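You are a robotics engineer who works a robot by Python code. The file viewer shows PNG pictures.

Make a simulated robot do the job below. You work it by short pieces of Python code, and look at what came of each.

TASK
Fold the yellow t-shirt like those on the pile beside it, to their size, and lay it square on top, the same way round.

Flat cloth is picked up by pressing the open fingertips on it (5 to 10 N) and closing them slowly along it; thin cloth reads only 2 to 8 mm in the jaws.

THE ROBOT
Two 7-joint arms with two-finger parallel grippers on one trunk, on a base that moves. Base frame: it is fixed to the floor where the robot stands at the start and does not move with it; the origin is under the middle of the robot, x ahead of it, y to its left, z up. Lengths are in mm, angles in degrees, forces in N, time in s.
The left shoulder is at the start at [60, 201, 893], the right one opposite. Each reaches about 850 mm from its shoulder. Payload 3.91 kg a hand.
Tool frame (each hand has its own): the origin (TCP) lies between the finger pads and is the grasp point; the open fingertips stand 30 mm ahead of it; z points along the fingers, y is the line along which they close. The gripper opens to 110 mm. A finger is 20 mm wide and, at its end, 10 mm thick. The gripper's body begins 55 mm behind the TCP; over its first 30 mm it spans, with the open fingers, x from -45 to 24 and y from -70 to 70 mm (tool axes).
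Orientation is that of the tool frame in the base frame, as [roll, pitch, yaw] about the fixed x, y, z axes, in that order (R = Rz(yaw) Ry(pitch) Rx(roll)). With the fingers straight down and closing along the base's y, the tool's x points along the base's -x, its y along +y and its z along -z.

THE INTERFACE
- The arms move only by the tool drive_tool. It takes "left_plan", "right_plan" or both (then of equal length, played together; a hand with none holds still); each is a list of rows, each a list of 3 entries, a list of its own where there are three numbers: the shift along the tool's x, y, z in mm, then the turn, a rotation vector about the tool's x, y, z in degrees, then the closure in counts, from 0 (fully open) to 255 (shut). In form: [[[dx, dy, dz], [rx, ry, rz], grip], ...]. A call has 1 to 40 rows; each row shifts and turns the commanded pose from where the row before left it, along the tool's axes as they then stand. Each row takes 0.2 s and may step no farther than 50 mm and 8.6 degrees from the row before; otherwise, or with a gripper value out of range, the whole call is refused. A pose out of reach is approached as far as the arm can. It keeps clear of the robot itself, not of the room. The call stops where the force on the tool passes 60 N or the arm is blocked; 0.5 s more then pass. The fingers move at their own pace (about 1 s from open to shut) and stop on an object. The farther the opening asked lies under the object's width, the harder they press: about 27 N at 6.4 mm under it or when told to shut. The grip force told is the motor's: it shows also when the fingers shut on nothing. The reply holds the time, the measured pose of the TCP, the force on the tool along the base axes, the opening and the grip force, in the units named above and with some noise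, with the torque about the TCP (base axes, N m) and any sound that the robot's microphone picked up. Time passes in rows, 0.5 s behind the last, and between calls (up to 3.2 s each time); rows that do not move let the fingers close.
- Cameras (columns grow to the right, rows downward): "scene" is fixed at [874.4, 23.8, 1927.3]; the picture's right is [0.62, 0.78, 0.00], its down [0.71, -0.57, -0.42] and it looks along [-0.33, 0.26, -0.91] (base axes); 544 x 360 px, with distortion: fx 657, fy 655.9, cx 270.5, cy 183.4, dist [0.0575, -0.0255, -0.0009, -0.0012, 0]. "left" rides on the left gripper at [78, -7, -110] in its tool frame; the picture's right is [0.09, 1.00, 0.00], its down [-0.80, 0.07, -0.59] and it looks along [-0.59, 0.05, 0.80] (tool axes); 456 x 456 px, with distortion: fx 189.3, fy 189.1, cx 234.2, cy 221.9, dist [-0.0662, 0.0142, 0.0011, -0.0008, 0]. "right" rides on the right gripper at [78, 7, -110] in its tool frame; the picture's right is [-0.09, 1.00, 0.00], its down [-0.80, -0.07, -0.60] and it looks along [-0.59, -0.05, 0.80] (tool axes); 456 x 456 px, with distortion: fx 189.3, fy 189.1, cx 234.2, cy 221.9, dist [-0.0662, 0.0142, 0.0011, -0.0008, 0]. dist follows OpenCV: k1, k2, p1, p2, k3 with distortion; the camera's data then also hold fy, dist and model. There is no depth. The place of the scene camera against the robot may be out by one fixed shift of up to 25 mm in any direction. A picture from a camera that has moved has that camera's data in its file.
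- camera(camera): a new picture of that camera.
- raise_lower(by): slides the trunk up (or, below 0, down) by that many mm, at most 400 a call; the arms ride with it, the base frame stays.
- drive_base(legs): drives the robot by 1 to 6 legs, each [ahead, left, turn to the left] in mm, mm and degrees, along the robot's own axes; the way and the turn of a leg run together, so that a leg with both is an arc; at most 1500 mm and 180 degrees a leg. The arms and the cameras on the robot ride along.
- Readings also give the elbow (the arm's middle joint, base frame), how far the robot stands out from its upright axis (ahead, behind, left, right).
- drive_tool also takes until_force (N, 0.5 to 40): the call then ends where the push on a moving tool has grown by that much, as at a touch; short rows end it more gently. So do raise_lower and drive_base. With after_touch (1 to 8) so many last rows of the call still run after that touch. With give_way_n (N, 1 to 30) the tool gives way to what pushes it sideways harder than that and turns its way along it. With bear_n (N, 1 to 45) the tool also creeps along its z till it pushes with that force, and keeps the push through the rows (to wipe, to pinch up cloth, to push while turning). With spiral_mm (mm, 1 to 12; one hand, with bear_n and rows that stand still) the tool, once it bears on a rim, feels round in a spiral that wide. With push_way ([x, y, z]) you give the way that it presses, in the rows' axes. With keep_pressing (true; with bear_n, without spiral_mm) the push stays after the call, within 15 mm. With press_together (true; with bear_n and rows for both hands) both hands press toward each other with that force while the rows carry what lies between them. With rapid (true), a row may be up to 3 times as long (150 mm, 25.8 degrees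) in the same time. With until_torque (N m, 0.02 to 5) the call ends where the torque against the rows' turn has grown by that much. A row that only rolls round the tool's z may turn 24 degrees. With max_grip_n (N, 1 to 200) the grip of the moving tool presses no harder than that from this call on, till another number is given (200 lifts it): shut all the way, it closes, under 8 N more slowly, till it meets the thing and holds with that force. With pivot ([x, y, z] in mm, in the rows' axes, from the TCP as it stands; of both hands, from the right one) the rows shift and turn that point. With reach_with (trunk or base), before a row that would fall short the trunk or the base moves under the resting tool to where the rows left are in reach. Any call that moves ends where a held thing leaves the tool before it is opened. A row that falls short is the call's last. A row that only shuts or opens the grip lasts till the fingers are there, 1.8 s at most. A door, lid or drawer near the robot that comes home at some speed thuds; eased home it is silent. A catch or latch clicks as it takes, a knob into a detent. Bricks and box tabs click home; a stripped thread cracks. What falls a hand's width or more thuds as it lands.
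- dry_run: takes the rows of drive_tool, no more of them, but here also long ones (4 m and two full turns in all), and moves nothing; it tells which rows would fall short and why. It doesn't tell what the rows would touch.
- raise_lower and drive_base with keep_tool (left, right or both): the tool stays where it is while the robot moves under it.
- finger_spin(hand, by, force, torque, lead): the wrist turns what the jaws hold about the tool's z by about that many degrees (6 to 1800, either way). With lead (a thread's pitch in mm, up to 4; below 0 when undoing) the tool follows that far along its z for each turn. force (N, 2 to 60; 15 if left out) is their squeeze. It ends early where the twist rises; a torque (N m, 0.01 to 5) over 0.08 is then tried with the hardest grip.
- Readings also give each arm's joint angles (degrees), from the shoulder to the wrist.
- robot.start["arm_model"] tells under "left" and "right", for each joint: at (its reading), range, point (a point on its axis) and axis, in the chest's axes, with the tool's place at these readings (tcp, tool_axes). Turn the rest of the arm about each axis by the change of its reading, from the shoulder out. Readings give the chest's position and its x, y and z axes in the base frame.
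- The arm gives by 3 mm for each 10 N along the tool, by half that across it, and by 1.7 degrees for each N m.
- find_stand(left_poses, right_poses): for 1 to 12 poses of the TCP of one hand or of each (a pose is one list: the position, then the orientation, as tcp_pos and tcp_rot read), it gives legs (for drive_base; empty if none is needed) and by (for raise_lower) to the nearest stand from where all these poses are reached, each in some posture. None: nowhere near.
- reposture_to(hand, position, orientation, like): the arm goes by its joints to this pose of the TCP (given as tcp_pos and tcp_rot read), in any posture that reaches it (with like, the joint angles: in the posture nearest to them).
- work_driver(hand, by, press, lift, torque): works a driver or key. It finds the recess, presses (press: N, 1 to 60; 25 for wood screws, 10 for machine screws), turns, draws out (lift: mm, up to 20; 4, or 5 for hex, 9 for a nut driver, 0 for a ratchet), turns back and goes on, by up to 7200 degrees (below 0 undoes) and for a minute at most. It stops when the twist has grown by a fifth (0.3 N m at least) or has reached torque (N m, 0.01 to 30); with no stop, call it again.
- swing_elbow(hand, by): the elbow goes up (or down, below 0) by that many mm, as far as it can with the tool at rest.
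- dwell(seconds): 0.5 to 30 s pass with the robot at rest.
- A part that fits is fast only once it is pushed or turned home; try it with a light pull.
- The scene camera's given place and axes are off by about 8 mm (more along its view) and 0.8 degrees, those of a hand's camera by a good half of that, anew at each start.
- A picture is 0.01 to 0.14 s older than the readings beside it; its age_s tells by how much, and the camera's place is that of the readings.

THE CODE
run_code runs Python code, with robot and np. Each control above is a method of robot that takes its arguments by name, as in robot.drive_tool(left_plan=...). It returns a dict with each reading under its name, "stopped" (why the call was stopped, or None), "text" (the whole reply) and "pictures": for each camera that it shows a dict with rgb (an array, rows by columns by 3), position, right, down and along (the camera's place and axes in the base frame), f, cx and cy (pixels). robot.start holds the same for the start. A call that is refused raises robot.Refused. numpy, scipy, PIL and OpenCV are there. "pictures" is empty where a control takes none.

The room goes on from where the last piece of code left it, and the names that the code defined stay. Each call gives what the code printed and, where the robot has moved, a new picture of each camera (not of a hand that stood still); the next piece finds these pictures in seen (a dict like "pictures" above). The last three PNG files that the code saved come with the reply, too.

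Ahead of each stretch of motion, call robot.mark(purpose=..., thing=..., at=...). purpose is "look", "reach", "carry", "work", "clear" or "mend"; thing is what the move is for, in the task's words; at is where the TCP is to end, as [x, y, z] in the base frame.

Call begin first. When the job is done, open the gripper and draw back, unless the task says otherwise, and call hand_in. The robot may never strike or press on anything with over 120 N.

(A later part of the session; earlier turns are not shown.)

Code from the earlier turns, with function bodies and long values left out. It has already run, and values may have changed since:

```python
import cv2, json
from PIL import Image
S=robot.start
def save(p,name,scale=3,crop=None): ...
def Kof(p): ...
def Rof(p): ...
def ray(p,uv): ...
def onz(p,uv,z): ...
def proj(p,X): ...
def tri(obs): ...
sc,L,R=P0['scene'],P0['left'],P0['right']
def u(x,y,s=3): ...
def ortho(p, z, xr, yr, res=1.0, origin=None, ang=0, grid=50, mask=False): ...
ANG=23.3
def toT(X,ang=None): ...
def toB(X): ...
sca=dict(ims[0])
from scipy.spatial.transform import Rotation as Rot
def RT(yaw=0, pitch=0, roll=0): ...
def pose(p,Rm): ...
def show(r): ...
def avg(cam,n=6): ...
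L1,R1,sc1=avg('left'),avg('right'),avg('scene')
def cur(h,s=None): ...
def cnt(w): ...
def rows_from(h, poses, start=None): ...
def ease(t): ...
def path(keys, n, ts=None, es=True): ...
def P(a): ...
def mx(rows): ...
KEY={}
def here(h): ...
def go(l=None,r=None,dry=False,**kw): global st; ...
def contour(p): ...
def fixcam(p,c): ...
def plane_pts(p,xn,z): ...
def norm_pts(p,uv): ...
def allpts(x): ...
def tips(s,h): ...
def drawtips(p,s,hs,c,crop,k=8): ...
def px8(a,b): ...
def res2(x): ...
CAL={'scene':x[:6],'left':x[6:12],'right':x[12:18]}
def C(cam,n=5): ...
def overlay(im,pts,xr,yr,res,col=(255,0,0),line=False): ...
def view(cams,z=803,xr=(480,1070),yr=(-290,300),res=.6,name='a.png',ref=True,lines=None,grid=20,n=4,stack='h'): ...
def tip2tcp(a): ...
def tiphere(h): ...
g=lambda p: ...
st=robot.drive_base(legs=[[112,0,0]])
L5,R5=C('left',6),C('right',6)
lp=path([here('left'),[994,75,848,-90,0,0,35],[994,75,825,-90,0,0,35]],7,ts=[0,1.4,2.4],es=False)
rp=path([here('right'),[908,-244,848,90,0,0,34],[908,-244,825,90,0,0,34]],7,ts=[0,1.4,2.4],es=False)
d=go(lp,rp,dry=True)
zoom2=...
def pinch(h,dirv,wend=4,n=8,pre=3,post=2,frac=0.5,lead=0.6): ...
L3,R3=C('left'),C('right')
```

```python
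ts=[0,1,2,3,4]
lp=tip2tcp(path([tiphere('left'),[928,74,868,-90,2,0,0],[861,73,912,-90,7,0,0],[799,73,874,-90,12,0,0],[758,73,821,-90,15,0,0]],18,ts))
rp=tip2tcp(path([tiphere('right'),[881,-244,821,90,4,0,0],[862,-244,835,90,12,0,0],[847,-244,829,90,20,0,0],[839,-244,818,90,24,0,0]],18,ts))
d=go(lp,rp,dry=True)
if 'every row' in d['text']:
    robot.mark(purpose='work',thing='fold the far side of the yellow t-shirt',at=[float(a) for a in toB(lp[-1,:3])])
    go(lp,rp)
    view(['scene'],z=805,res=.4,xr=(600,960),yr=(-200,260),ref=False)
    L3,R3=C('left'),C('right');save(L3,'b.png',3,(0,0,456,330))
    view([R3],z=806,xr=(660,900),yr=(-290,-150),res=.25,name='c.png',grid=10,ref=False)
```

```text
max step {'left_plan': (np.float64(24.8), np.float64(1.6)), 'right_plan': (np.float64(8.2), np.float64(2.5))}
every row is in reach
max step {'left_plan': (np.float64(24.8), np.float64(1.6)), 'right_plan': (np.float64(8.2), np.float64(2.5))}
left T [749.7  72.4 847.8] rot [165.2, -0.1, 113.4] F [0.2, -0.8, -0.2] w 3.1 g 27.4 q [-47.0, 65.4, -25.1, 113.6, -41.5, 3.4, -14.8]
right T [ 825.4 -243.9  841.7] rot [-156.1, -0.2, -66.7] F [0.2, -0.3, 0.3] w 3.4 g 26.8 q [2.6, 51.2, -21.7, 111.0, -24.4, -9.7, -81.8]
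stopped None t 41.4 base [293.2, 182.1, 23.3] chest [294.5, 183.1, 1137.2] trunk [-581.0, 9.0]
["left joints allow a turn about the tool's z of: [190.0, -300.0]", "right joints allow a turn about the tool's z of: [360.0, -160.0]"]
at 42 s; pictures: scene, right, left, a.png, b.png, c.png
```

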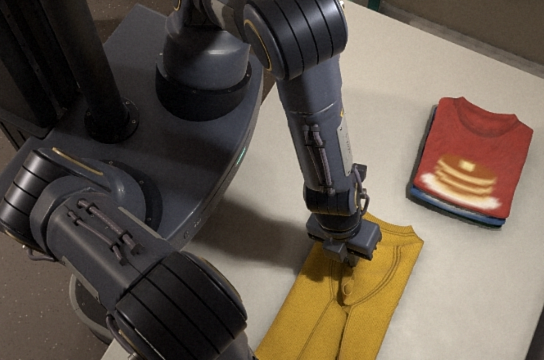

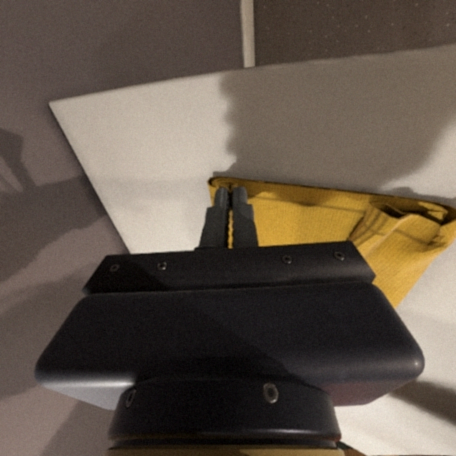

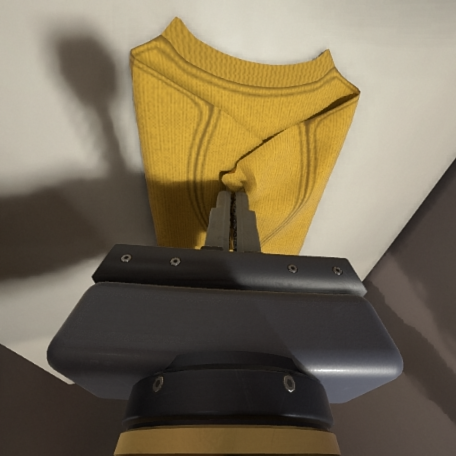

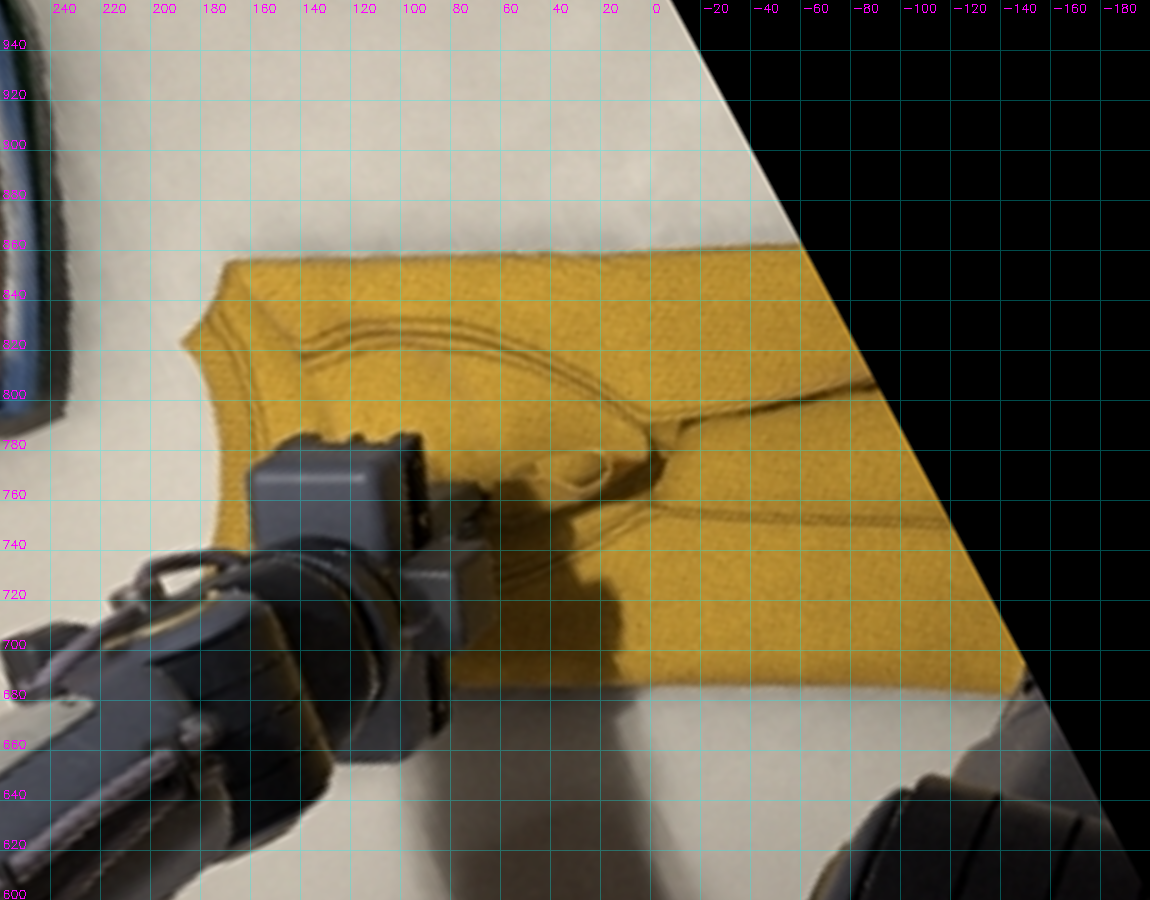

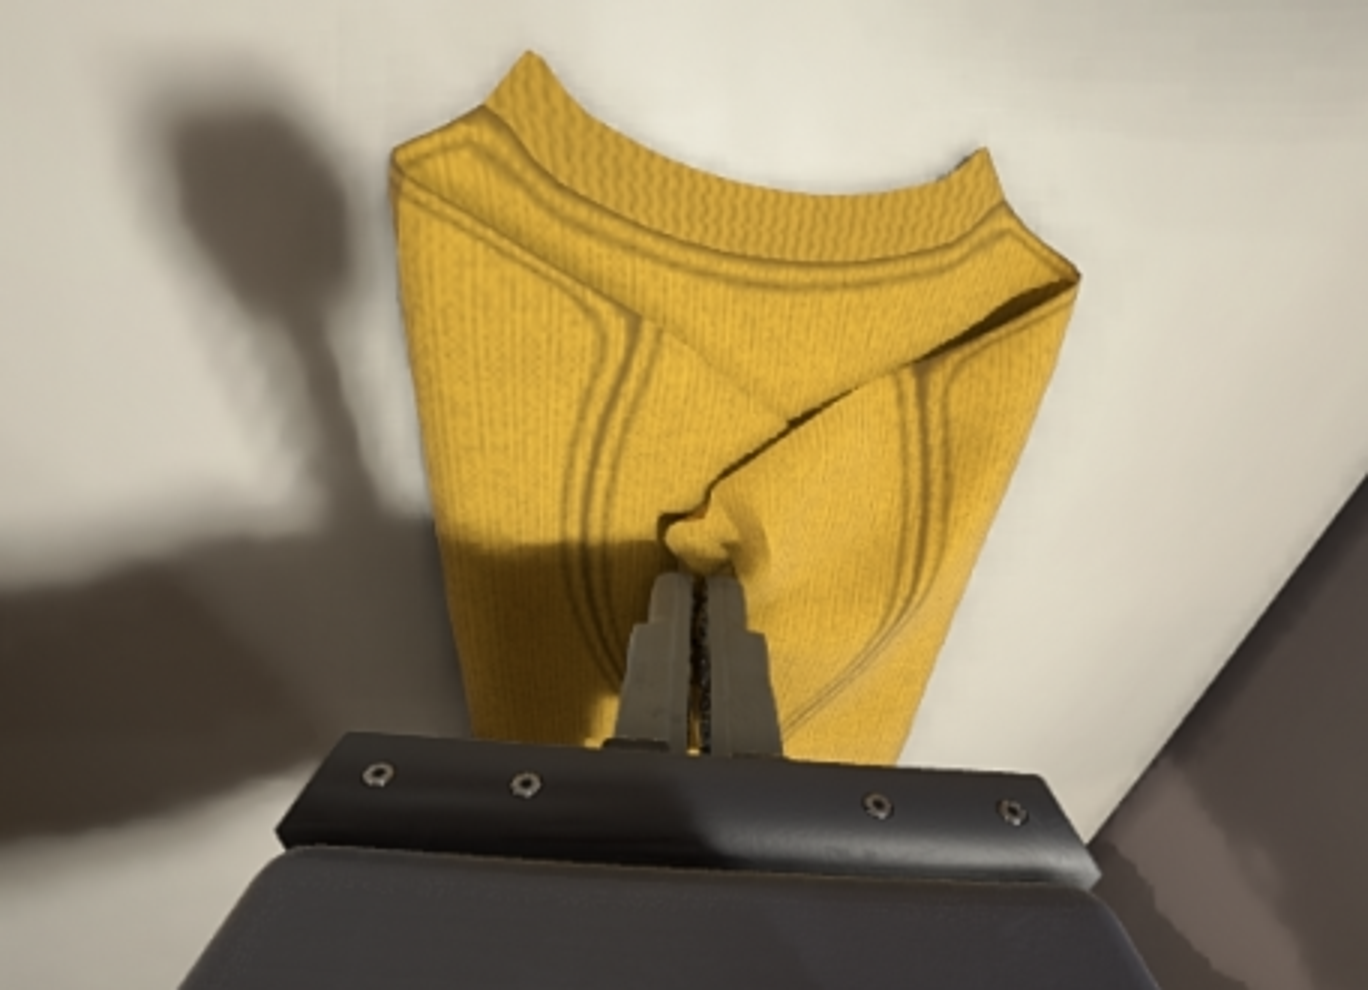

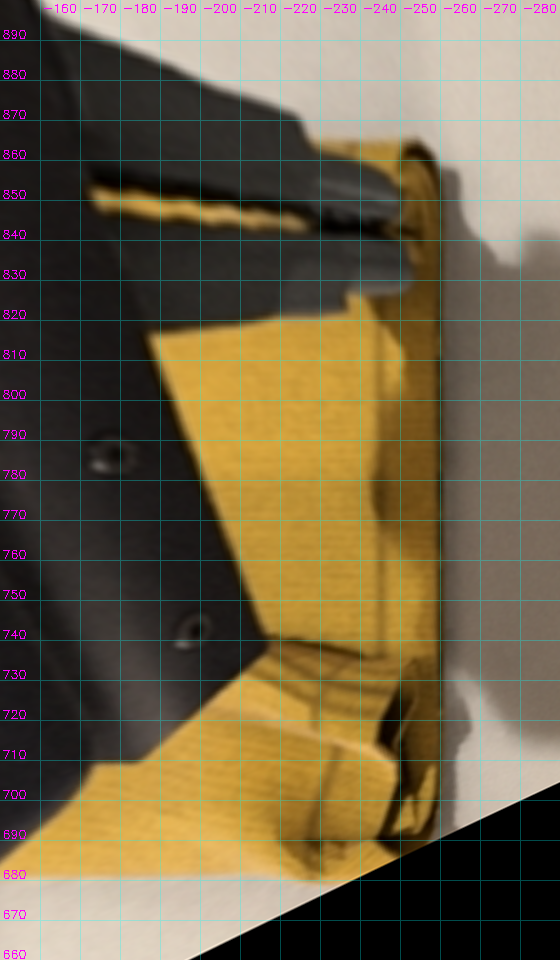

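```python
l0,r0=tiphere('left'),tiphere('right')
r1=r0.copy();r1[0]-=8;r1[2]-=1
lA=[l0,l0,np.r_[l0[:6],12],np.r_[l0[:6],12],np.r_[l0[:6],12]]
rA=[(r0+r1)/2,r1,np.r_[r1[:6],12],np.r_[r1[:6],12],np.r_[r1[:6],12]]
ts=[0,1,2,3,4]
lB=path([lA[-1],[737,73,817,-90,11,0,28],[715,73,815,-90,6,0,34],[692,73,818,-90,2,0,36],[690,60,880,-90,0,0,40]],14,ts,es=False)
rB=path([rA[-1],[809,-244,811,90,16,0,28],[787,-244,811,90,8,0,34],[765,-244,817,90,2,0,36],[735,-244,880,90,0,0,40]],14,ts,es=False)
lp=tip2tcp(np.vstack([lA,lB]));rp=tip2tcp(np.vstack([rA,rB]))
d=go(lp,rp,dry=True)
if 'every row' in d['text']:
    robot.mark(purpose='clear',thing='far side of the yellow t-shirt',at=[float(a) for a in toB(lp[-1,:3])])
    go(lp,rp)
    view(['scene'],z=805,res=.4,xr=(600,960),yr=(-200,260),ref=False)
    L3,R3=C('left'),C('right');save(L3,'b.png',3,(0,0,456,330));save(R3,'c.png',6,(110,120,330,260))
```

```text
max step {'left_plan': (np.float64(25.9), np.float64(1.5)), 'right_plan': (np.float64(26.9), np.float64(2.4))}
every row is in reach
max step {'left_plan': (np.float64(25.9), np.float64(1.5)), 'right_plan': (np.float64(26.9), np.float64(2.4))}
left T [689.9  60.5 909.7] rot [180.0, 0.0, 113.4] F [0.0, -0.1, -0.2] w 40.3 g 0.0 q [-32.0, 50.1, -1.3, 115.9, -34.9, 29.0, -25.7]
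right T [ 735.6 -244.9  910.2] rot [-179.8, 0.0, -66.5] F [0.0, -0.1, 0.1] w 40.3 g 0.0 q [4.8, 34.5, -13.8, 115.6, -25.8, 27.1, -83.6]
stopped None t 50.7 base [293.2, 182.1, 23.3] chest [294.5, 183.0, 1137.2] trunk [-581.0, 9.0]
["left joints allow a turn about the tool's z of: [170.0, -280.0]", "right joints allow a turn about the tool's z of: [330.0, -110.0]"]
at 51 s; pictures: scene, right, left, a.png, b.png, c.png
```

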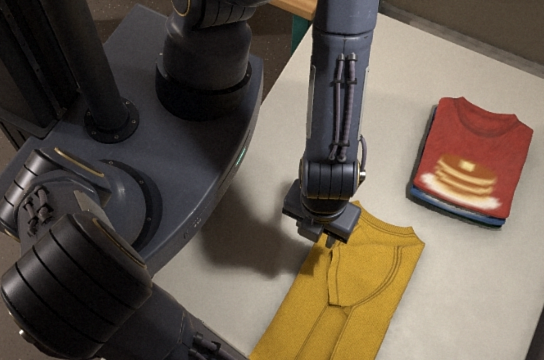

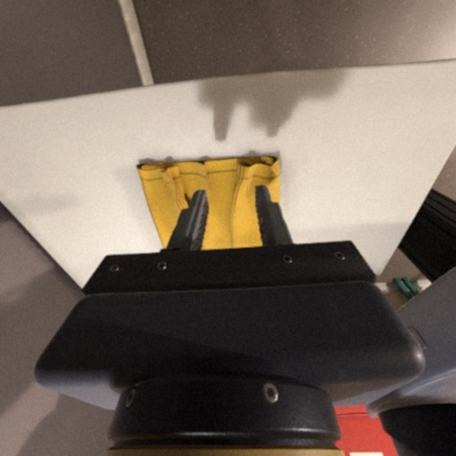

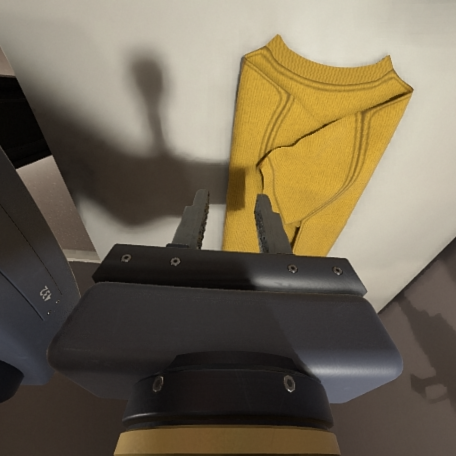

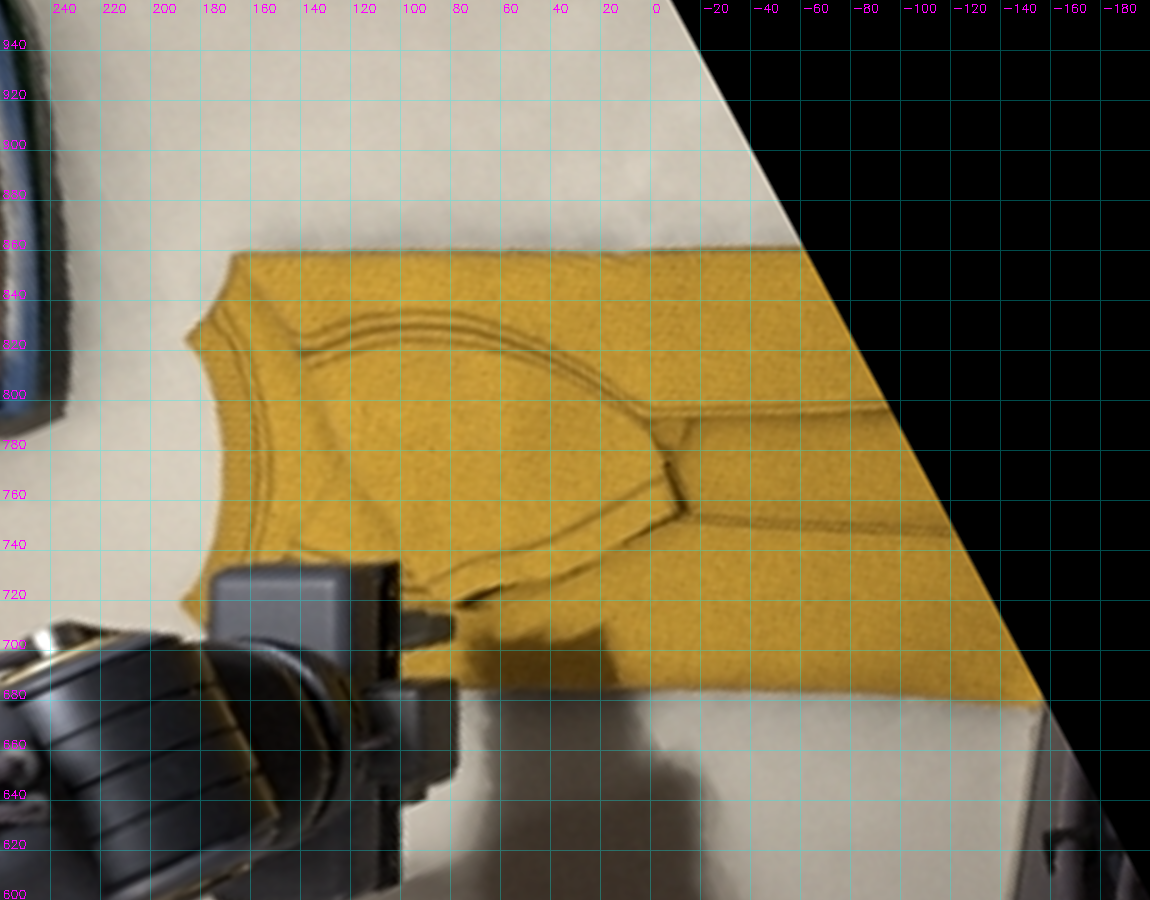

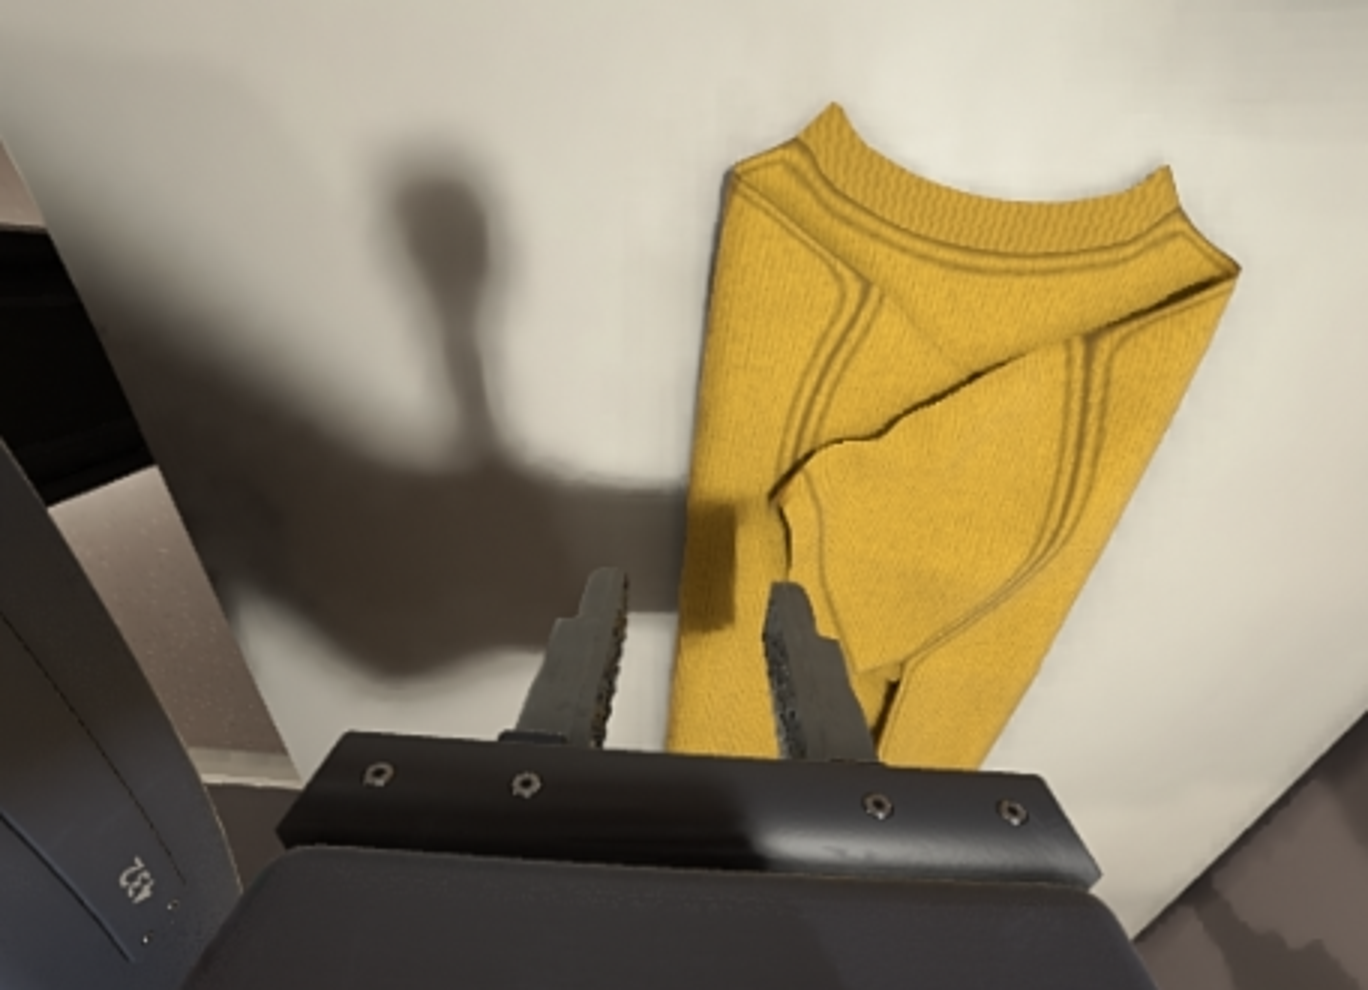

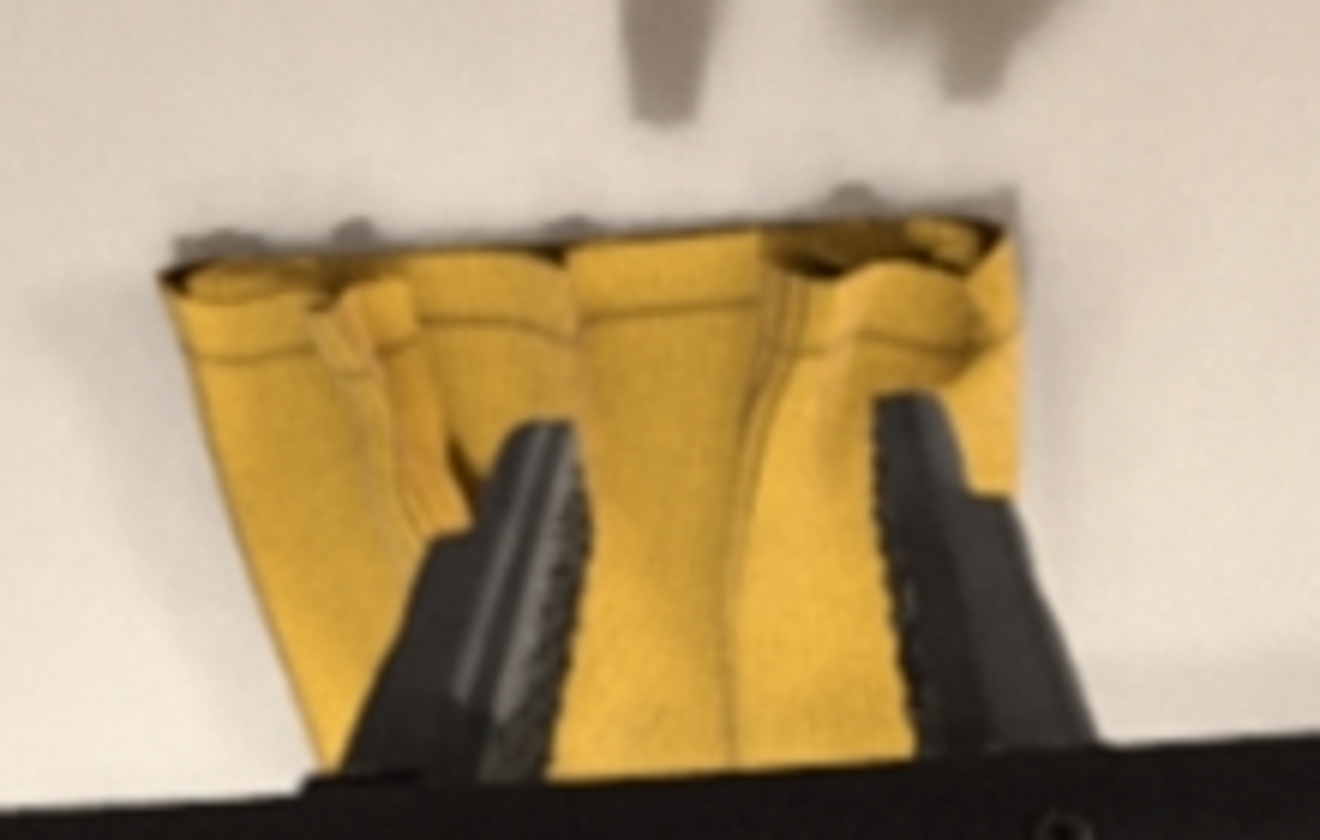

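```python
R6=C('right',8);view([R6],z=806,xr=(640,900),yr=(-290,-130),res=.25,name='a.png',grid=10,ref=False)
AM=S['arm_model']
def fk(h,q,chest):
    # chest: (u,v,z,heading in table frame); returns points in table frame
    m=AM[h];Rm=np.eye(3);t=np.zeros(3);pts=[];axs=[]
    for i in range(7):
        a=np.array(m['axis'][i]);a/=np.linalg.norm(a);p=np.array(m['point'][i]);pts.append(Rm@p+t);axs.append(Rm@a)
        Ri=Rot.from_rotvec(a*np.radians(q[i]-m['at'][i])).as_matrix();t=t+Rm@(p-Ri@p);Rm=Rm@Ri
    tcp=Rm@np.array(m['tcp'])+t;Rt=Rm@np.array(m['tool_axes']).T
    Rc=Rot.from_euler('z',chest[3],degrees=True).as_matrix();c=np.array(chest[:3])
    return np.array(pts)@Rc.T+c,np.array(axs)@Rc.T,Rc@tcp+c,Rc@Rt
RZ=Rot.from_euler('z',-ANG,degrees=True).as_matrix()
def chestT(): return np.r_[toT(st['chest position']),st['robot x, y, heading'][2]-ANG]
for h in ('left','right'): print(fk(h,st[h+'_joint angles'],chestT())[2].round(1),toT(st[h+'_tcp_pos']).round(1))
def ik(h,k,q0,chest,it=40):
    q=np.array(q0,float);Rg=RZ@RT(*k[3:6]);lim=np.array(AM[h]['range'])
    for _ in range(it):
        pts,ax,p,Rt=fk(h,q,chest);e=np.r_[(np.array(k[:3])-p)/300,Rot.from_matrix(Rg@Rt.T).as_rotvec()]
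        if np.linalg.norm(e)<1e-3: break
        J=np.vstack([np.cross(ax,p-pts).T/300,ax.T]);dq=J.T@np.linalg.solve(J@J.T+2e-3*np.eye(6),e)
        q=np.clip(q+np.degrees(np.clip(dq,-.2,.2)),lim[:,0],lim[:,1])
    return q,np.linalg.norm(e[:3])*300
def caps(h,q,chest):
    pts,ax,p,Rt=fk(h,q,chest);T=lambda a:p+Rt@np.array(a,float)
    return {'upper':(pts[1],pts[3],55),'fore':(pts[3],pts[5],50),'wrist':(pts[5]-ax[5]*20,pts[5]+ax[5]*20,52),'neck':(pts[5],T([0,0,-110]),42),
            'body':(T([-5,-45,-85]),T([-5,45,-85]),38),'cam':(T([40,0,-110]),T([80,0,-110]),22),'fing':(T([0,0,-50]),T([0,0,25]),15)}
def segd(a,b,c,d):
    s=np.linspace(0,1,14)[:,None];A=a+(b-a)*s;B=c+(d-c)*s
    return np.linalg.norm(A[:,None]-B[None],axis=2).min()
def clear(ql,qr,chest):
    A,B=caps('left',ql,chest),caps('right',qr,chest)
    return min((round(segd(a[0],a[1],b[0],b[1])-a[2]-b[2]),i,j) for i,a in A.items() for j,b in B.items())
def sim(lp,rp,chest,ql=None,qr=None,every=3):
    ql=st['left_joint angles'] if ql is None else ql;qr=st['right_joint angles'] if qr is None else qr
    for i,(a,b) in enumerate(zip(lp,rp)):
        ql,el=ik('left',a,ql,chest);qr,er=ik('right',b,qr,chest)
        if every and (i%every==0 or i==len(lp)-1): print(i,'err',round(el),round(er),clear(ql,qr,chest),ql.round().astype(int),qr.round().astype(int))
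    return ql,qr
print(chestT())
lp=np.vstack([path([here('left'),[820,-60,930,-150,0,0,45],[843,-225,840,-180,0,0,45]],12),path([[843,-225,840,-180,0,0,0],[843,-45,1000,-180,0,0,0],[843,130,850,-180,0,0,0]],12)])
rp=np.vstack([path([here('right'),[690,-235,900,30,15,0,45],[685,-225,840,0,20,0,45]],12),path([[685,-225,840,0,20,0,0],[685,-45,1000,0,20,0,0],[685,130,850,0,20,0,0]],12)])
for ch in (chestT(),[340,45,1137,-15],[340,30,1137,-10]):
    print(ch);sim(lp,rp,ch)
```

```text
[689.7  61.1 911.3] [689.9  60.5 909.7]
[ 736.4 -244.5  912. ] [ 735.6 -244.9  910.2]
[ 342.86728627   51.58753728 1137.2           0.        ]
[ 342.86728627   51.58753728 1137.2           0.        ]
0 err 0 0 (169, 'wrist', 'wrist') [-29  51   2 112 -36  33 -32] [  4  34 -15 117 -25  25 -80]
3 err 0 0 (130, 'wrist', 'wrist') [-22  58  13  94 -39  47 -63] [ -2  33 -24 126 -20  11 -63]
6 err 0 0 (106, 'wrist', 'wrist') [-24  71  21  70 -43  61 -93] [ -3  33 -27 133  -8  -3 -48]
9 err 0 0 (94, 'wrist', 'wrist') [ -33   93   25   37  -45   71 -116] [  9  40 -18 136   1 -19 -34]
12 err 0 0 (67, 'fore', 'wrist') [ -39  102   27   18  -44   77 -127] [  8  41 -14 138   8 -24 -28]
15 err 0 0 (82, 'fore', 'wrist') [ -28   77   27   53  -44   73 -120] [-51  31 -48 141  45   0 -37]
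18 err 0 0 (85, 'fore', 'wrist') [ -16   61   28   75  -45   68 -123] [-86  51 -62 133  53  20 -17]
21 err 0 0 (71, 'upper', 'fore') [  -3   61   23   87  -51   54 -126] [-83  69 -44 120  65  14  -8]
23 err 0 0 (36, 'upper', 'fore') [   2   65   19   89  -56   46 -127] [-81  79 -37 112  70  11  -5]
[340, 45, 1137, -15]
0 err 0 0 (170, 'wrist', 'wrist') [-22  42  -7 124 -37  25 -29] [ -8  45  -8 106 -27  32 -75]
3 err 0 0 (132, 'wrist', 'wrist') [-12  47   7 106 -39  40 -59] [-14  42 -17 115 -23  19 -56]
6 err 0 0 (109, 'wrist', 'wrist') [-12  59  16  85 -42  53 -88] [-19  42 -24 124 -12   4 -38]
9 err 0 0 (95, 'wrist', 'wrist') [ -17   79   20   60  -45   60 -107] [-15  49 -21 126   0 -11 -25]
12 err 0 0 (101, 'body', 'body') [ -20   85   22   50  -45   64 -114] [-17  50 -19 128   7 -14 -19]
15 err 0 0 (101, 'body', 'body') [ -13   63   24   72  -44   65 -114] [-57  40 -39 130  23   6 -13]
18 err 0 0 (101, 'body', 'body') [  -1   48   24   89  -43   61 -119] [-82  50 -46 122  30  19   3]
21 err 0 0 (53, 'upper', 'fore') [  11   49   19  100  -51   46 -123] [-85  69 -35 110  38  15  12]
23 err 0 0 (16, 'upper', 'fore') [  16   54   14  101  -57   38 -124] [-85  80 -31 102  42  13  17]
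[340, 30, 1137, -10]
0 err 0 0 (169, 'wrist', 'wrist') [-23  44  -5 122 -37  27 -32] [ -7  42 -11 111 -26  29 -74]
3 err 0 0 (132, 'wrist', 'wrist') [-14  49   8 104 -40  42 -62] [-14  40 -20 120 -22  16 -55]
6 err 0 0 (109, 'wrist', 'wrist') [-14  61  17  83 -43  55 -90] [-19  41 -27 128 -10   1 -38]
9 err 0 0 (96, 'wrist', 'wrist') [ -20   81   21   57  -46   62 -109] [-13  47 -21 130   2 -15 -25]
12 err 0 0 (97, 'fore', 'wrist') [ -23   87   23   47  -46   66 -116] [-14  48 -19 132   9 -18 -19]
15 err 0 0 (98, 'fore', 'wrist') [ -16   66   25   69  -44   67 -116] [-59  39 -42 133  29   5 -16]
18 err 0 0 (98, 'fore', 'wrist') [  -4   51   26   87  -44   62 -121] [-85  51 -50 124  36  20   1]
21 err 0 0 (51, 'upper', 'fore') [   9   51   20   97  -51   48 -125] [-86  70 -39 111  44  17  11]
23 err 0 0 (14, 'upper', 'fore') [  13   56   15   98  -56   40 -126] [-86  82 -34 102  48  15  15]
at 51 s; pictures: a.png
```

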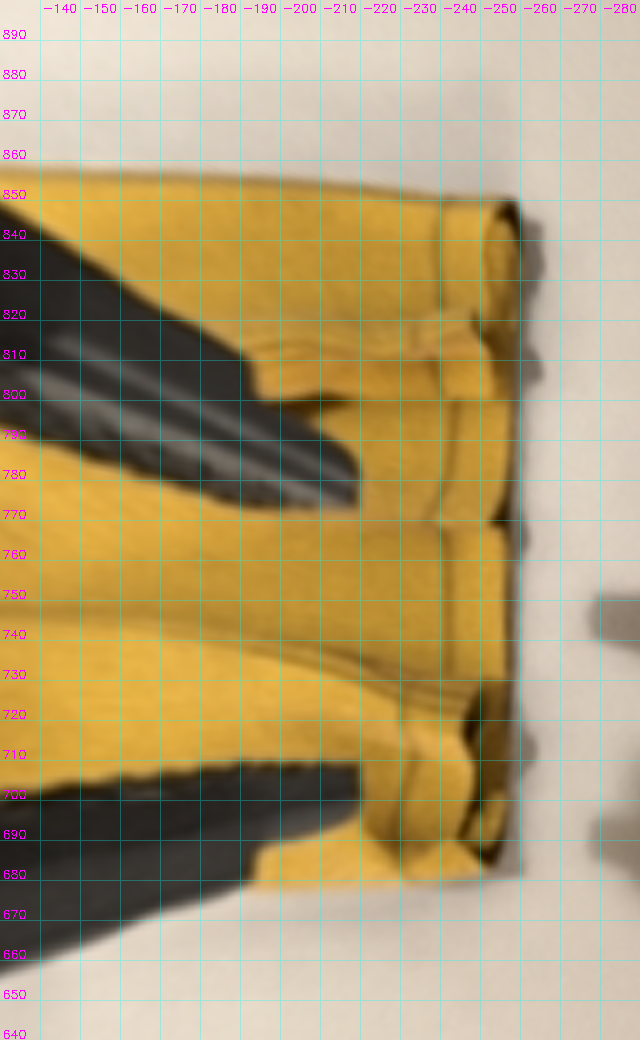

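```python
g2=lambda p:(255*(p['rgb']/255.)**0.6).astype(np.uint8)
def crop_grid(p,crop,k,name):
    im=cv2.resize(g2(p)[crop[1]:crop[3],crop[0]:crop[2]],None,fx=k,fy=k,interpolation=cv2.INTER_CUBIC)
    Image.fromarray(im).save(name)
crop_grid(L1,(155,180,275,260),12,'a.png');crop_grid(R1,(305,155,440,260),11,'b.png');crop_grid(L,(280,190,385,270),12,'c.png')
```

```text
at 51 s; pictures: a.png, b.png, c.png
```

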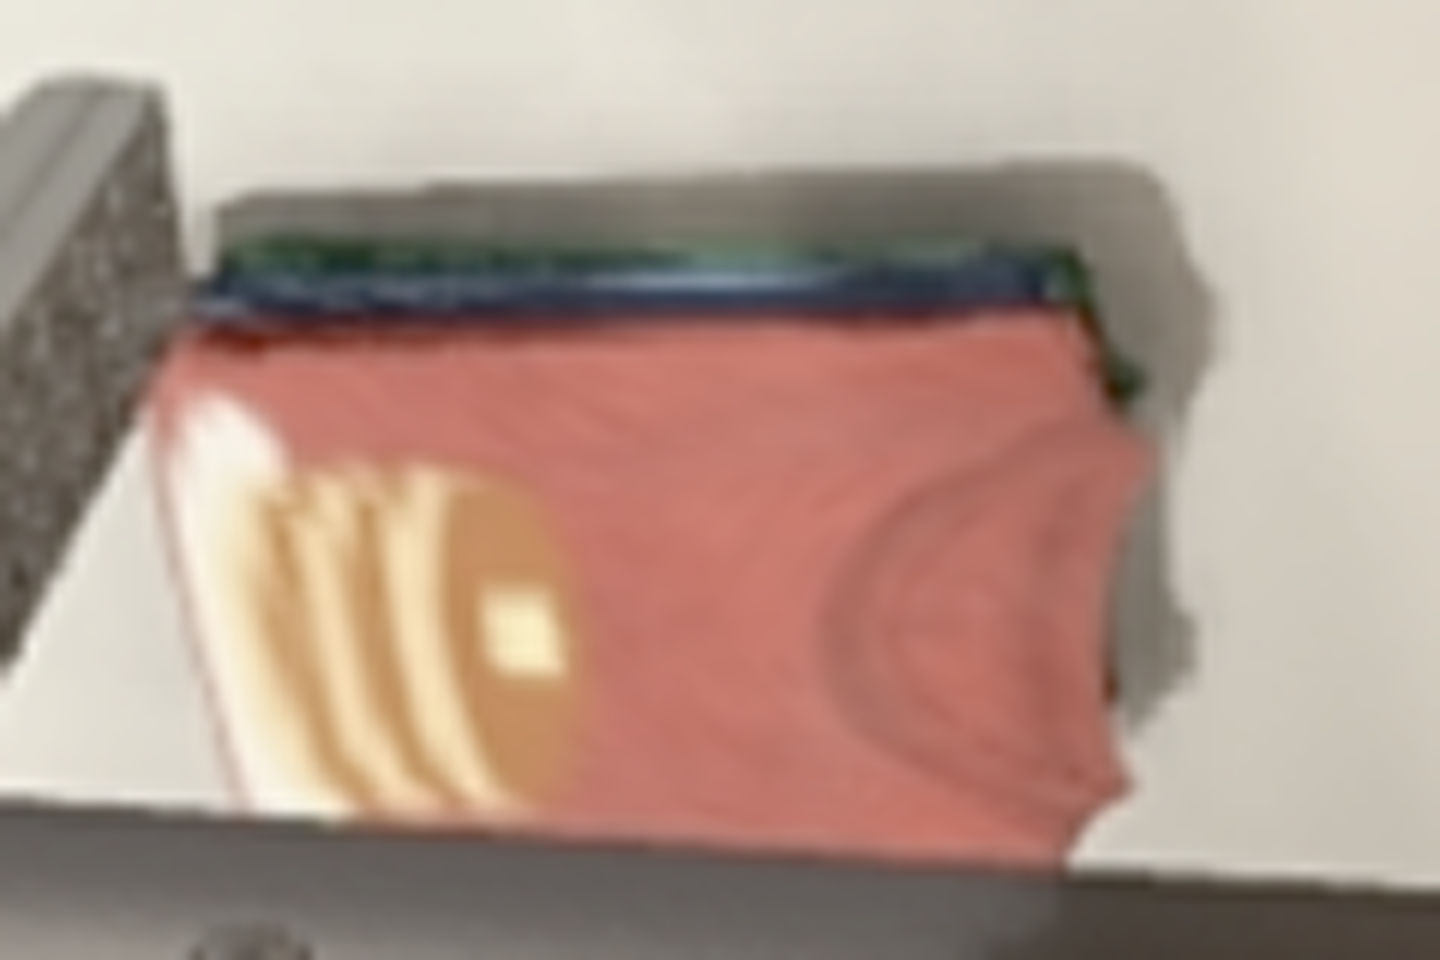

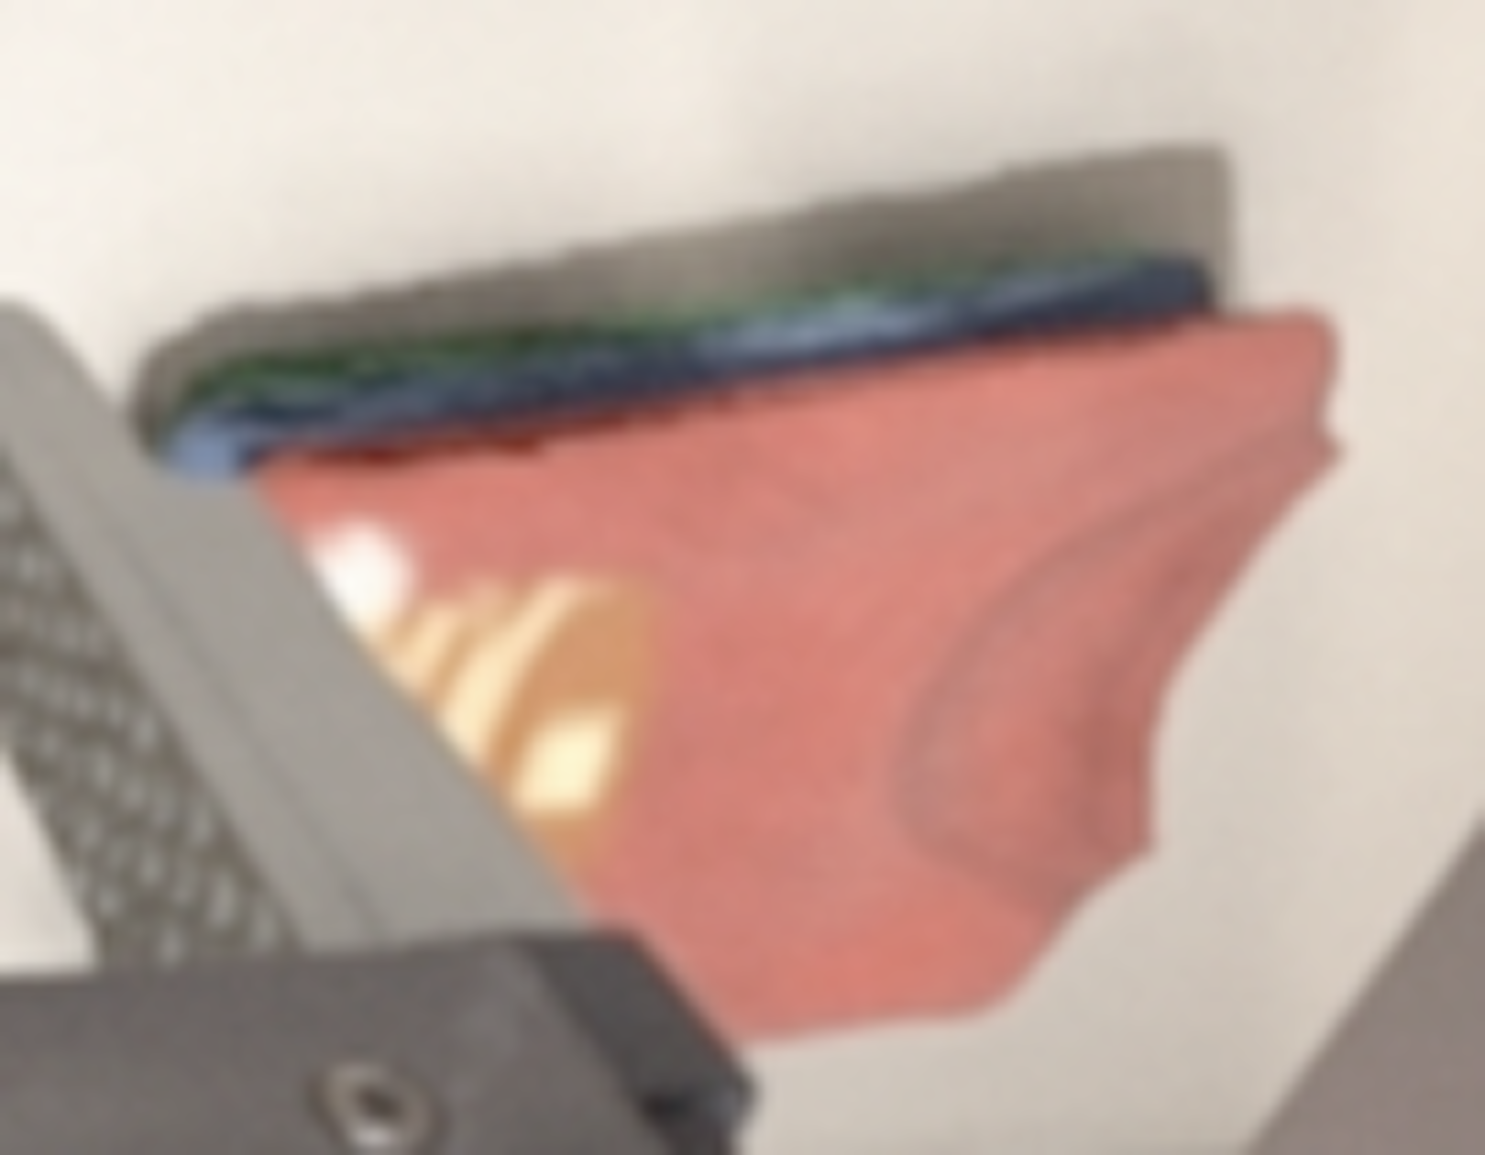

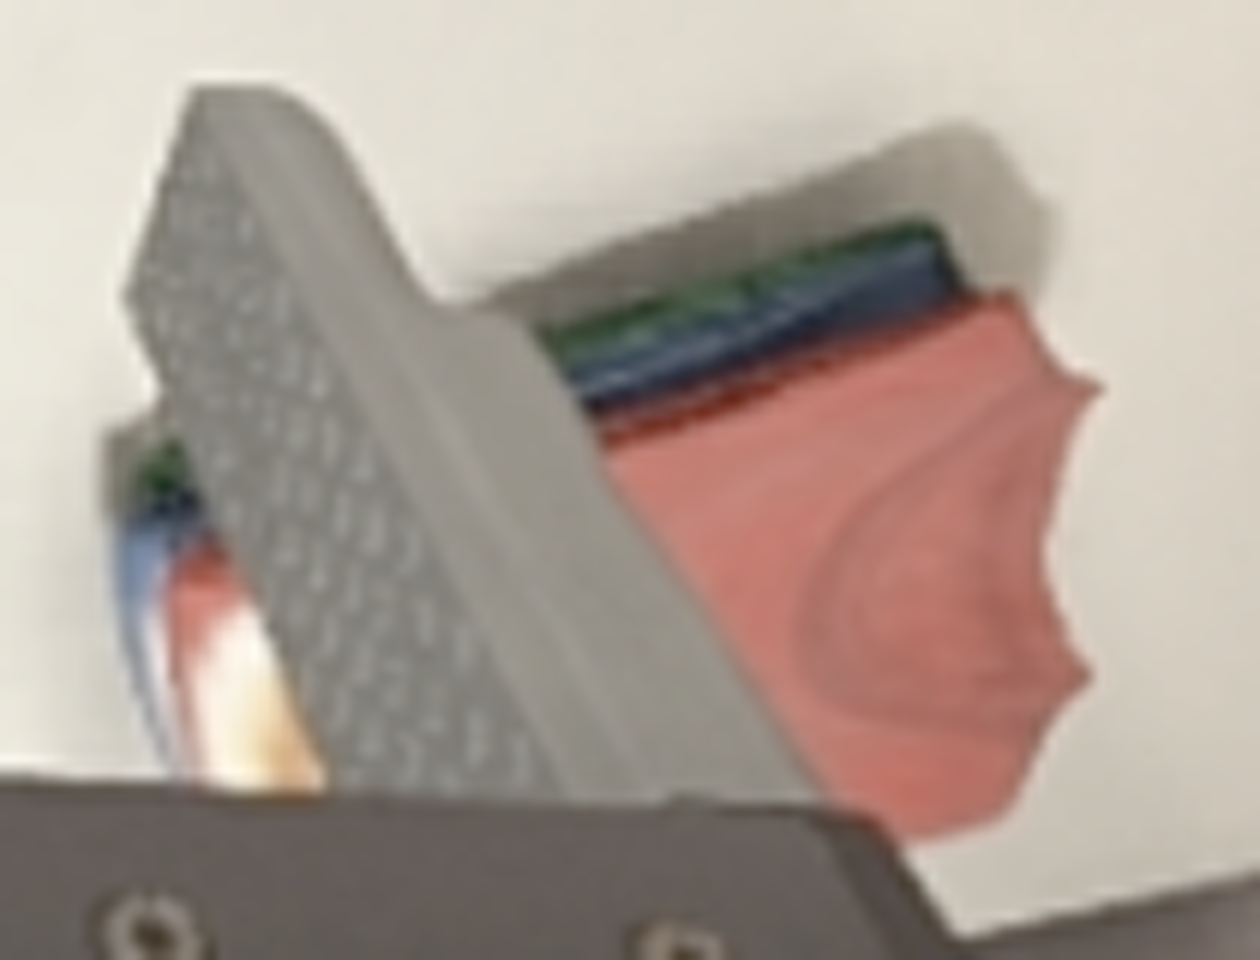

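```python
def pc(x,y,k,x0,y0): return ((x+.5)/k-.5+x0,(y+.5)/k-.5+y0)
cs_,cl0,cl1,cr1=fixcam(sca,CAL['scene']),fixcam(L,CAL['left']),fixcam(L1,CAL['left']),fixcam(R1,CAL['right'])
s8=lambda x,y:(cs_,pc(x,y,8,390,80));l1=lambda x,y:(cl1,pc(x,y,12,155,180));r1_=lambda x,y:(cr1,pc(x,y,11,305,155));l0_=lambda x,y:(cl0,pc(x,y,12,280,190))
pf={'butter':[s8(618,686),l1(522,634),r1_(567,764)],
'tip near':[s8(582,130),l1(1160,445),r1_(1345,450),l0_(1105,388)],
'tip far':[s8(997,273),l1(1135,788),r1_(1155,852),l0_(1095,678)],
'sh near':[s8(408,145),l1(1075,315),r1_(1328,315),l0_(1012,292)],
'sh far':[s8(1148,402),r1_(1000,1005),l0_(1005,820)],
'neck low':[s8(780,460),l1(820,635),r1_(897,770),l0_(800,650)],
'plate near':[s8(265,780),l1(205,420),r1_(360,555)],
'fold near':[s8(185,812),l1(165,360),l0_(175,560)],
'grey sh':[s8(345,200),l1(1150,165),r1_(1225,148),l0_(965,122)],
'grey fold':[s8(128,870),l1(220,200),r1_(135,370),l0_(105,430)]}
for k,v in pf.items():
    X,e=tri(v);print(k,toT(X).round(1),e)
for nm,q,z in (('fold mid',l1(195,630),852),('fold mid sc',s8(540,1000),846),('fold far',s8(945,1095),848),('grey tip n',l1(1217,310),812),('grey tip f',l1(1195,645),812),('grey foldmid',s8(480,1100),805)):
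    print(nm,toT(onz(q[0],q[1],z)).round(1))
view([cs_,cl1,cr1],z=856,xr=(740,1000),yr=(210,490),res=.45,ref=False)
```

```text
butter [866.4 319.  854.8] [0.5, 0.4, 0.7]
tip near [806.1 457.4 850.5] [0.1, 1.4, 0.4, 1.1]
tip far [905.6 465.2 851. ] [0.6, 0.6, 1.3, 0.4]
sh near [772.6 434.3 852.3] [1.7, 1.1, 3.0, 1.5]
sh far [946.3 443.7 856.3] [0.2, 0.3, 0.2]
neck low [873.9 391.4 849.5] [5.0, 8.3, 5.1, 1.8]
plate near [805.7 256.1 864.1] [1.6, 0.2, 1.4]
fold near [794.3 245.7 851.8] [1.4, 4.5, 3.4]
grey sh [763.4 451.5 799.6] [2.6, 2.1, 2.5, 1.5]
grey fold [789.6 242.6 805. ] [8.1, 3.7, 10.1, 3.9]
fold mid [873.7 243.4 852. ]
fold mid sc [879.1 242.6 846. ]
fold far [964.1 261.4 848. ]
grey tip n [792.5 472.  812. ]
grey tip f [891.1 481.5 812. ]
grey foldmid [879.1 235.1 805. ]
at 51 s; pictures: a.png
```

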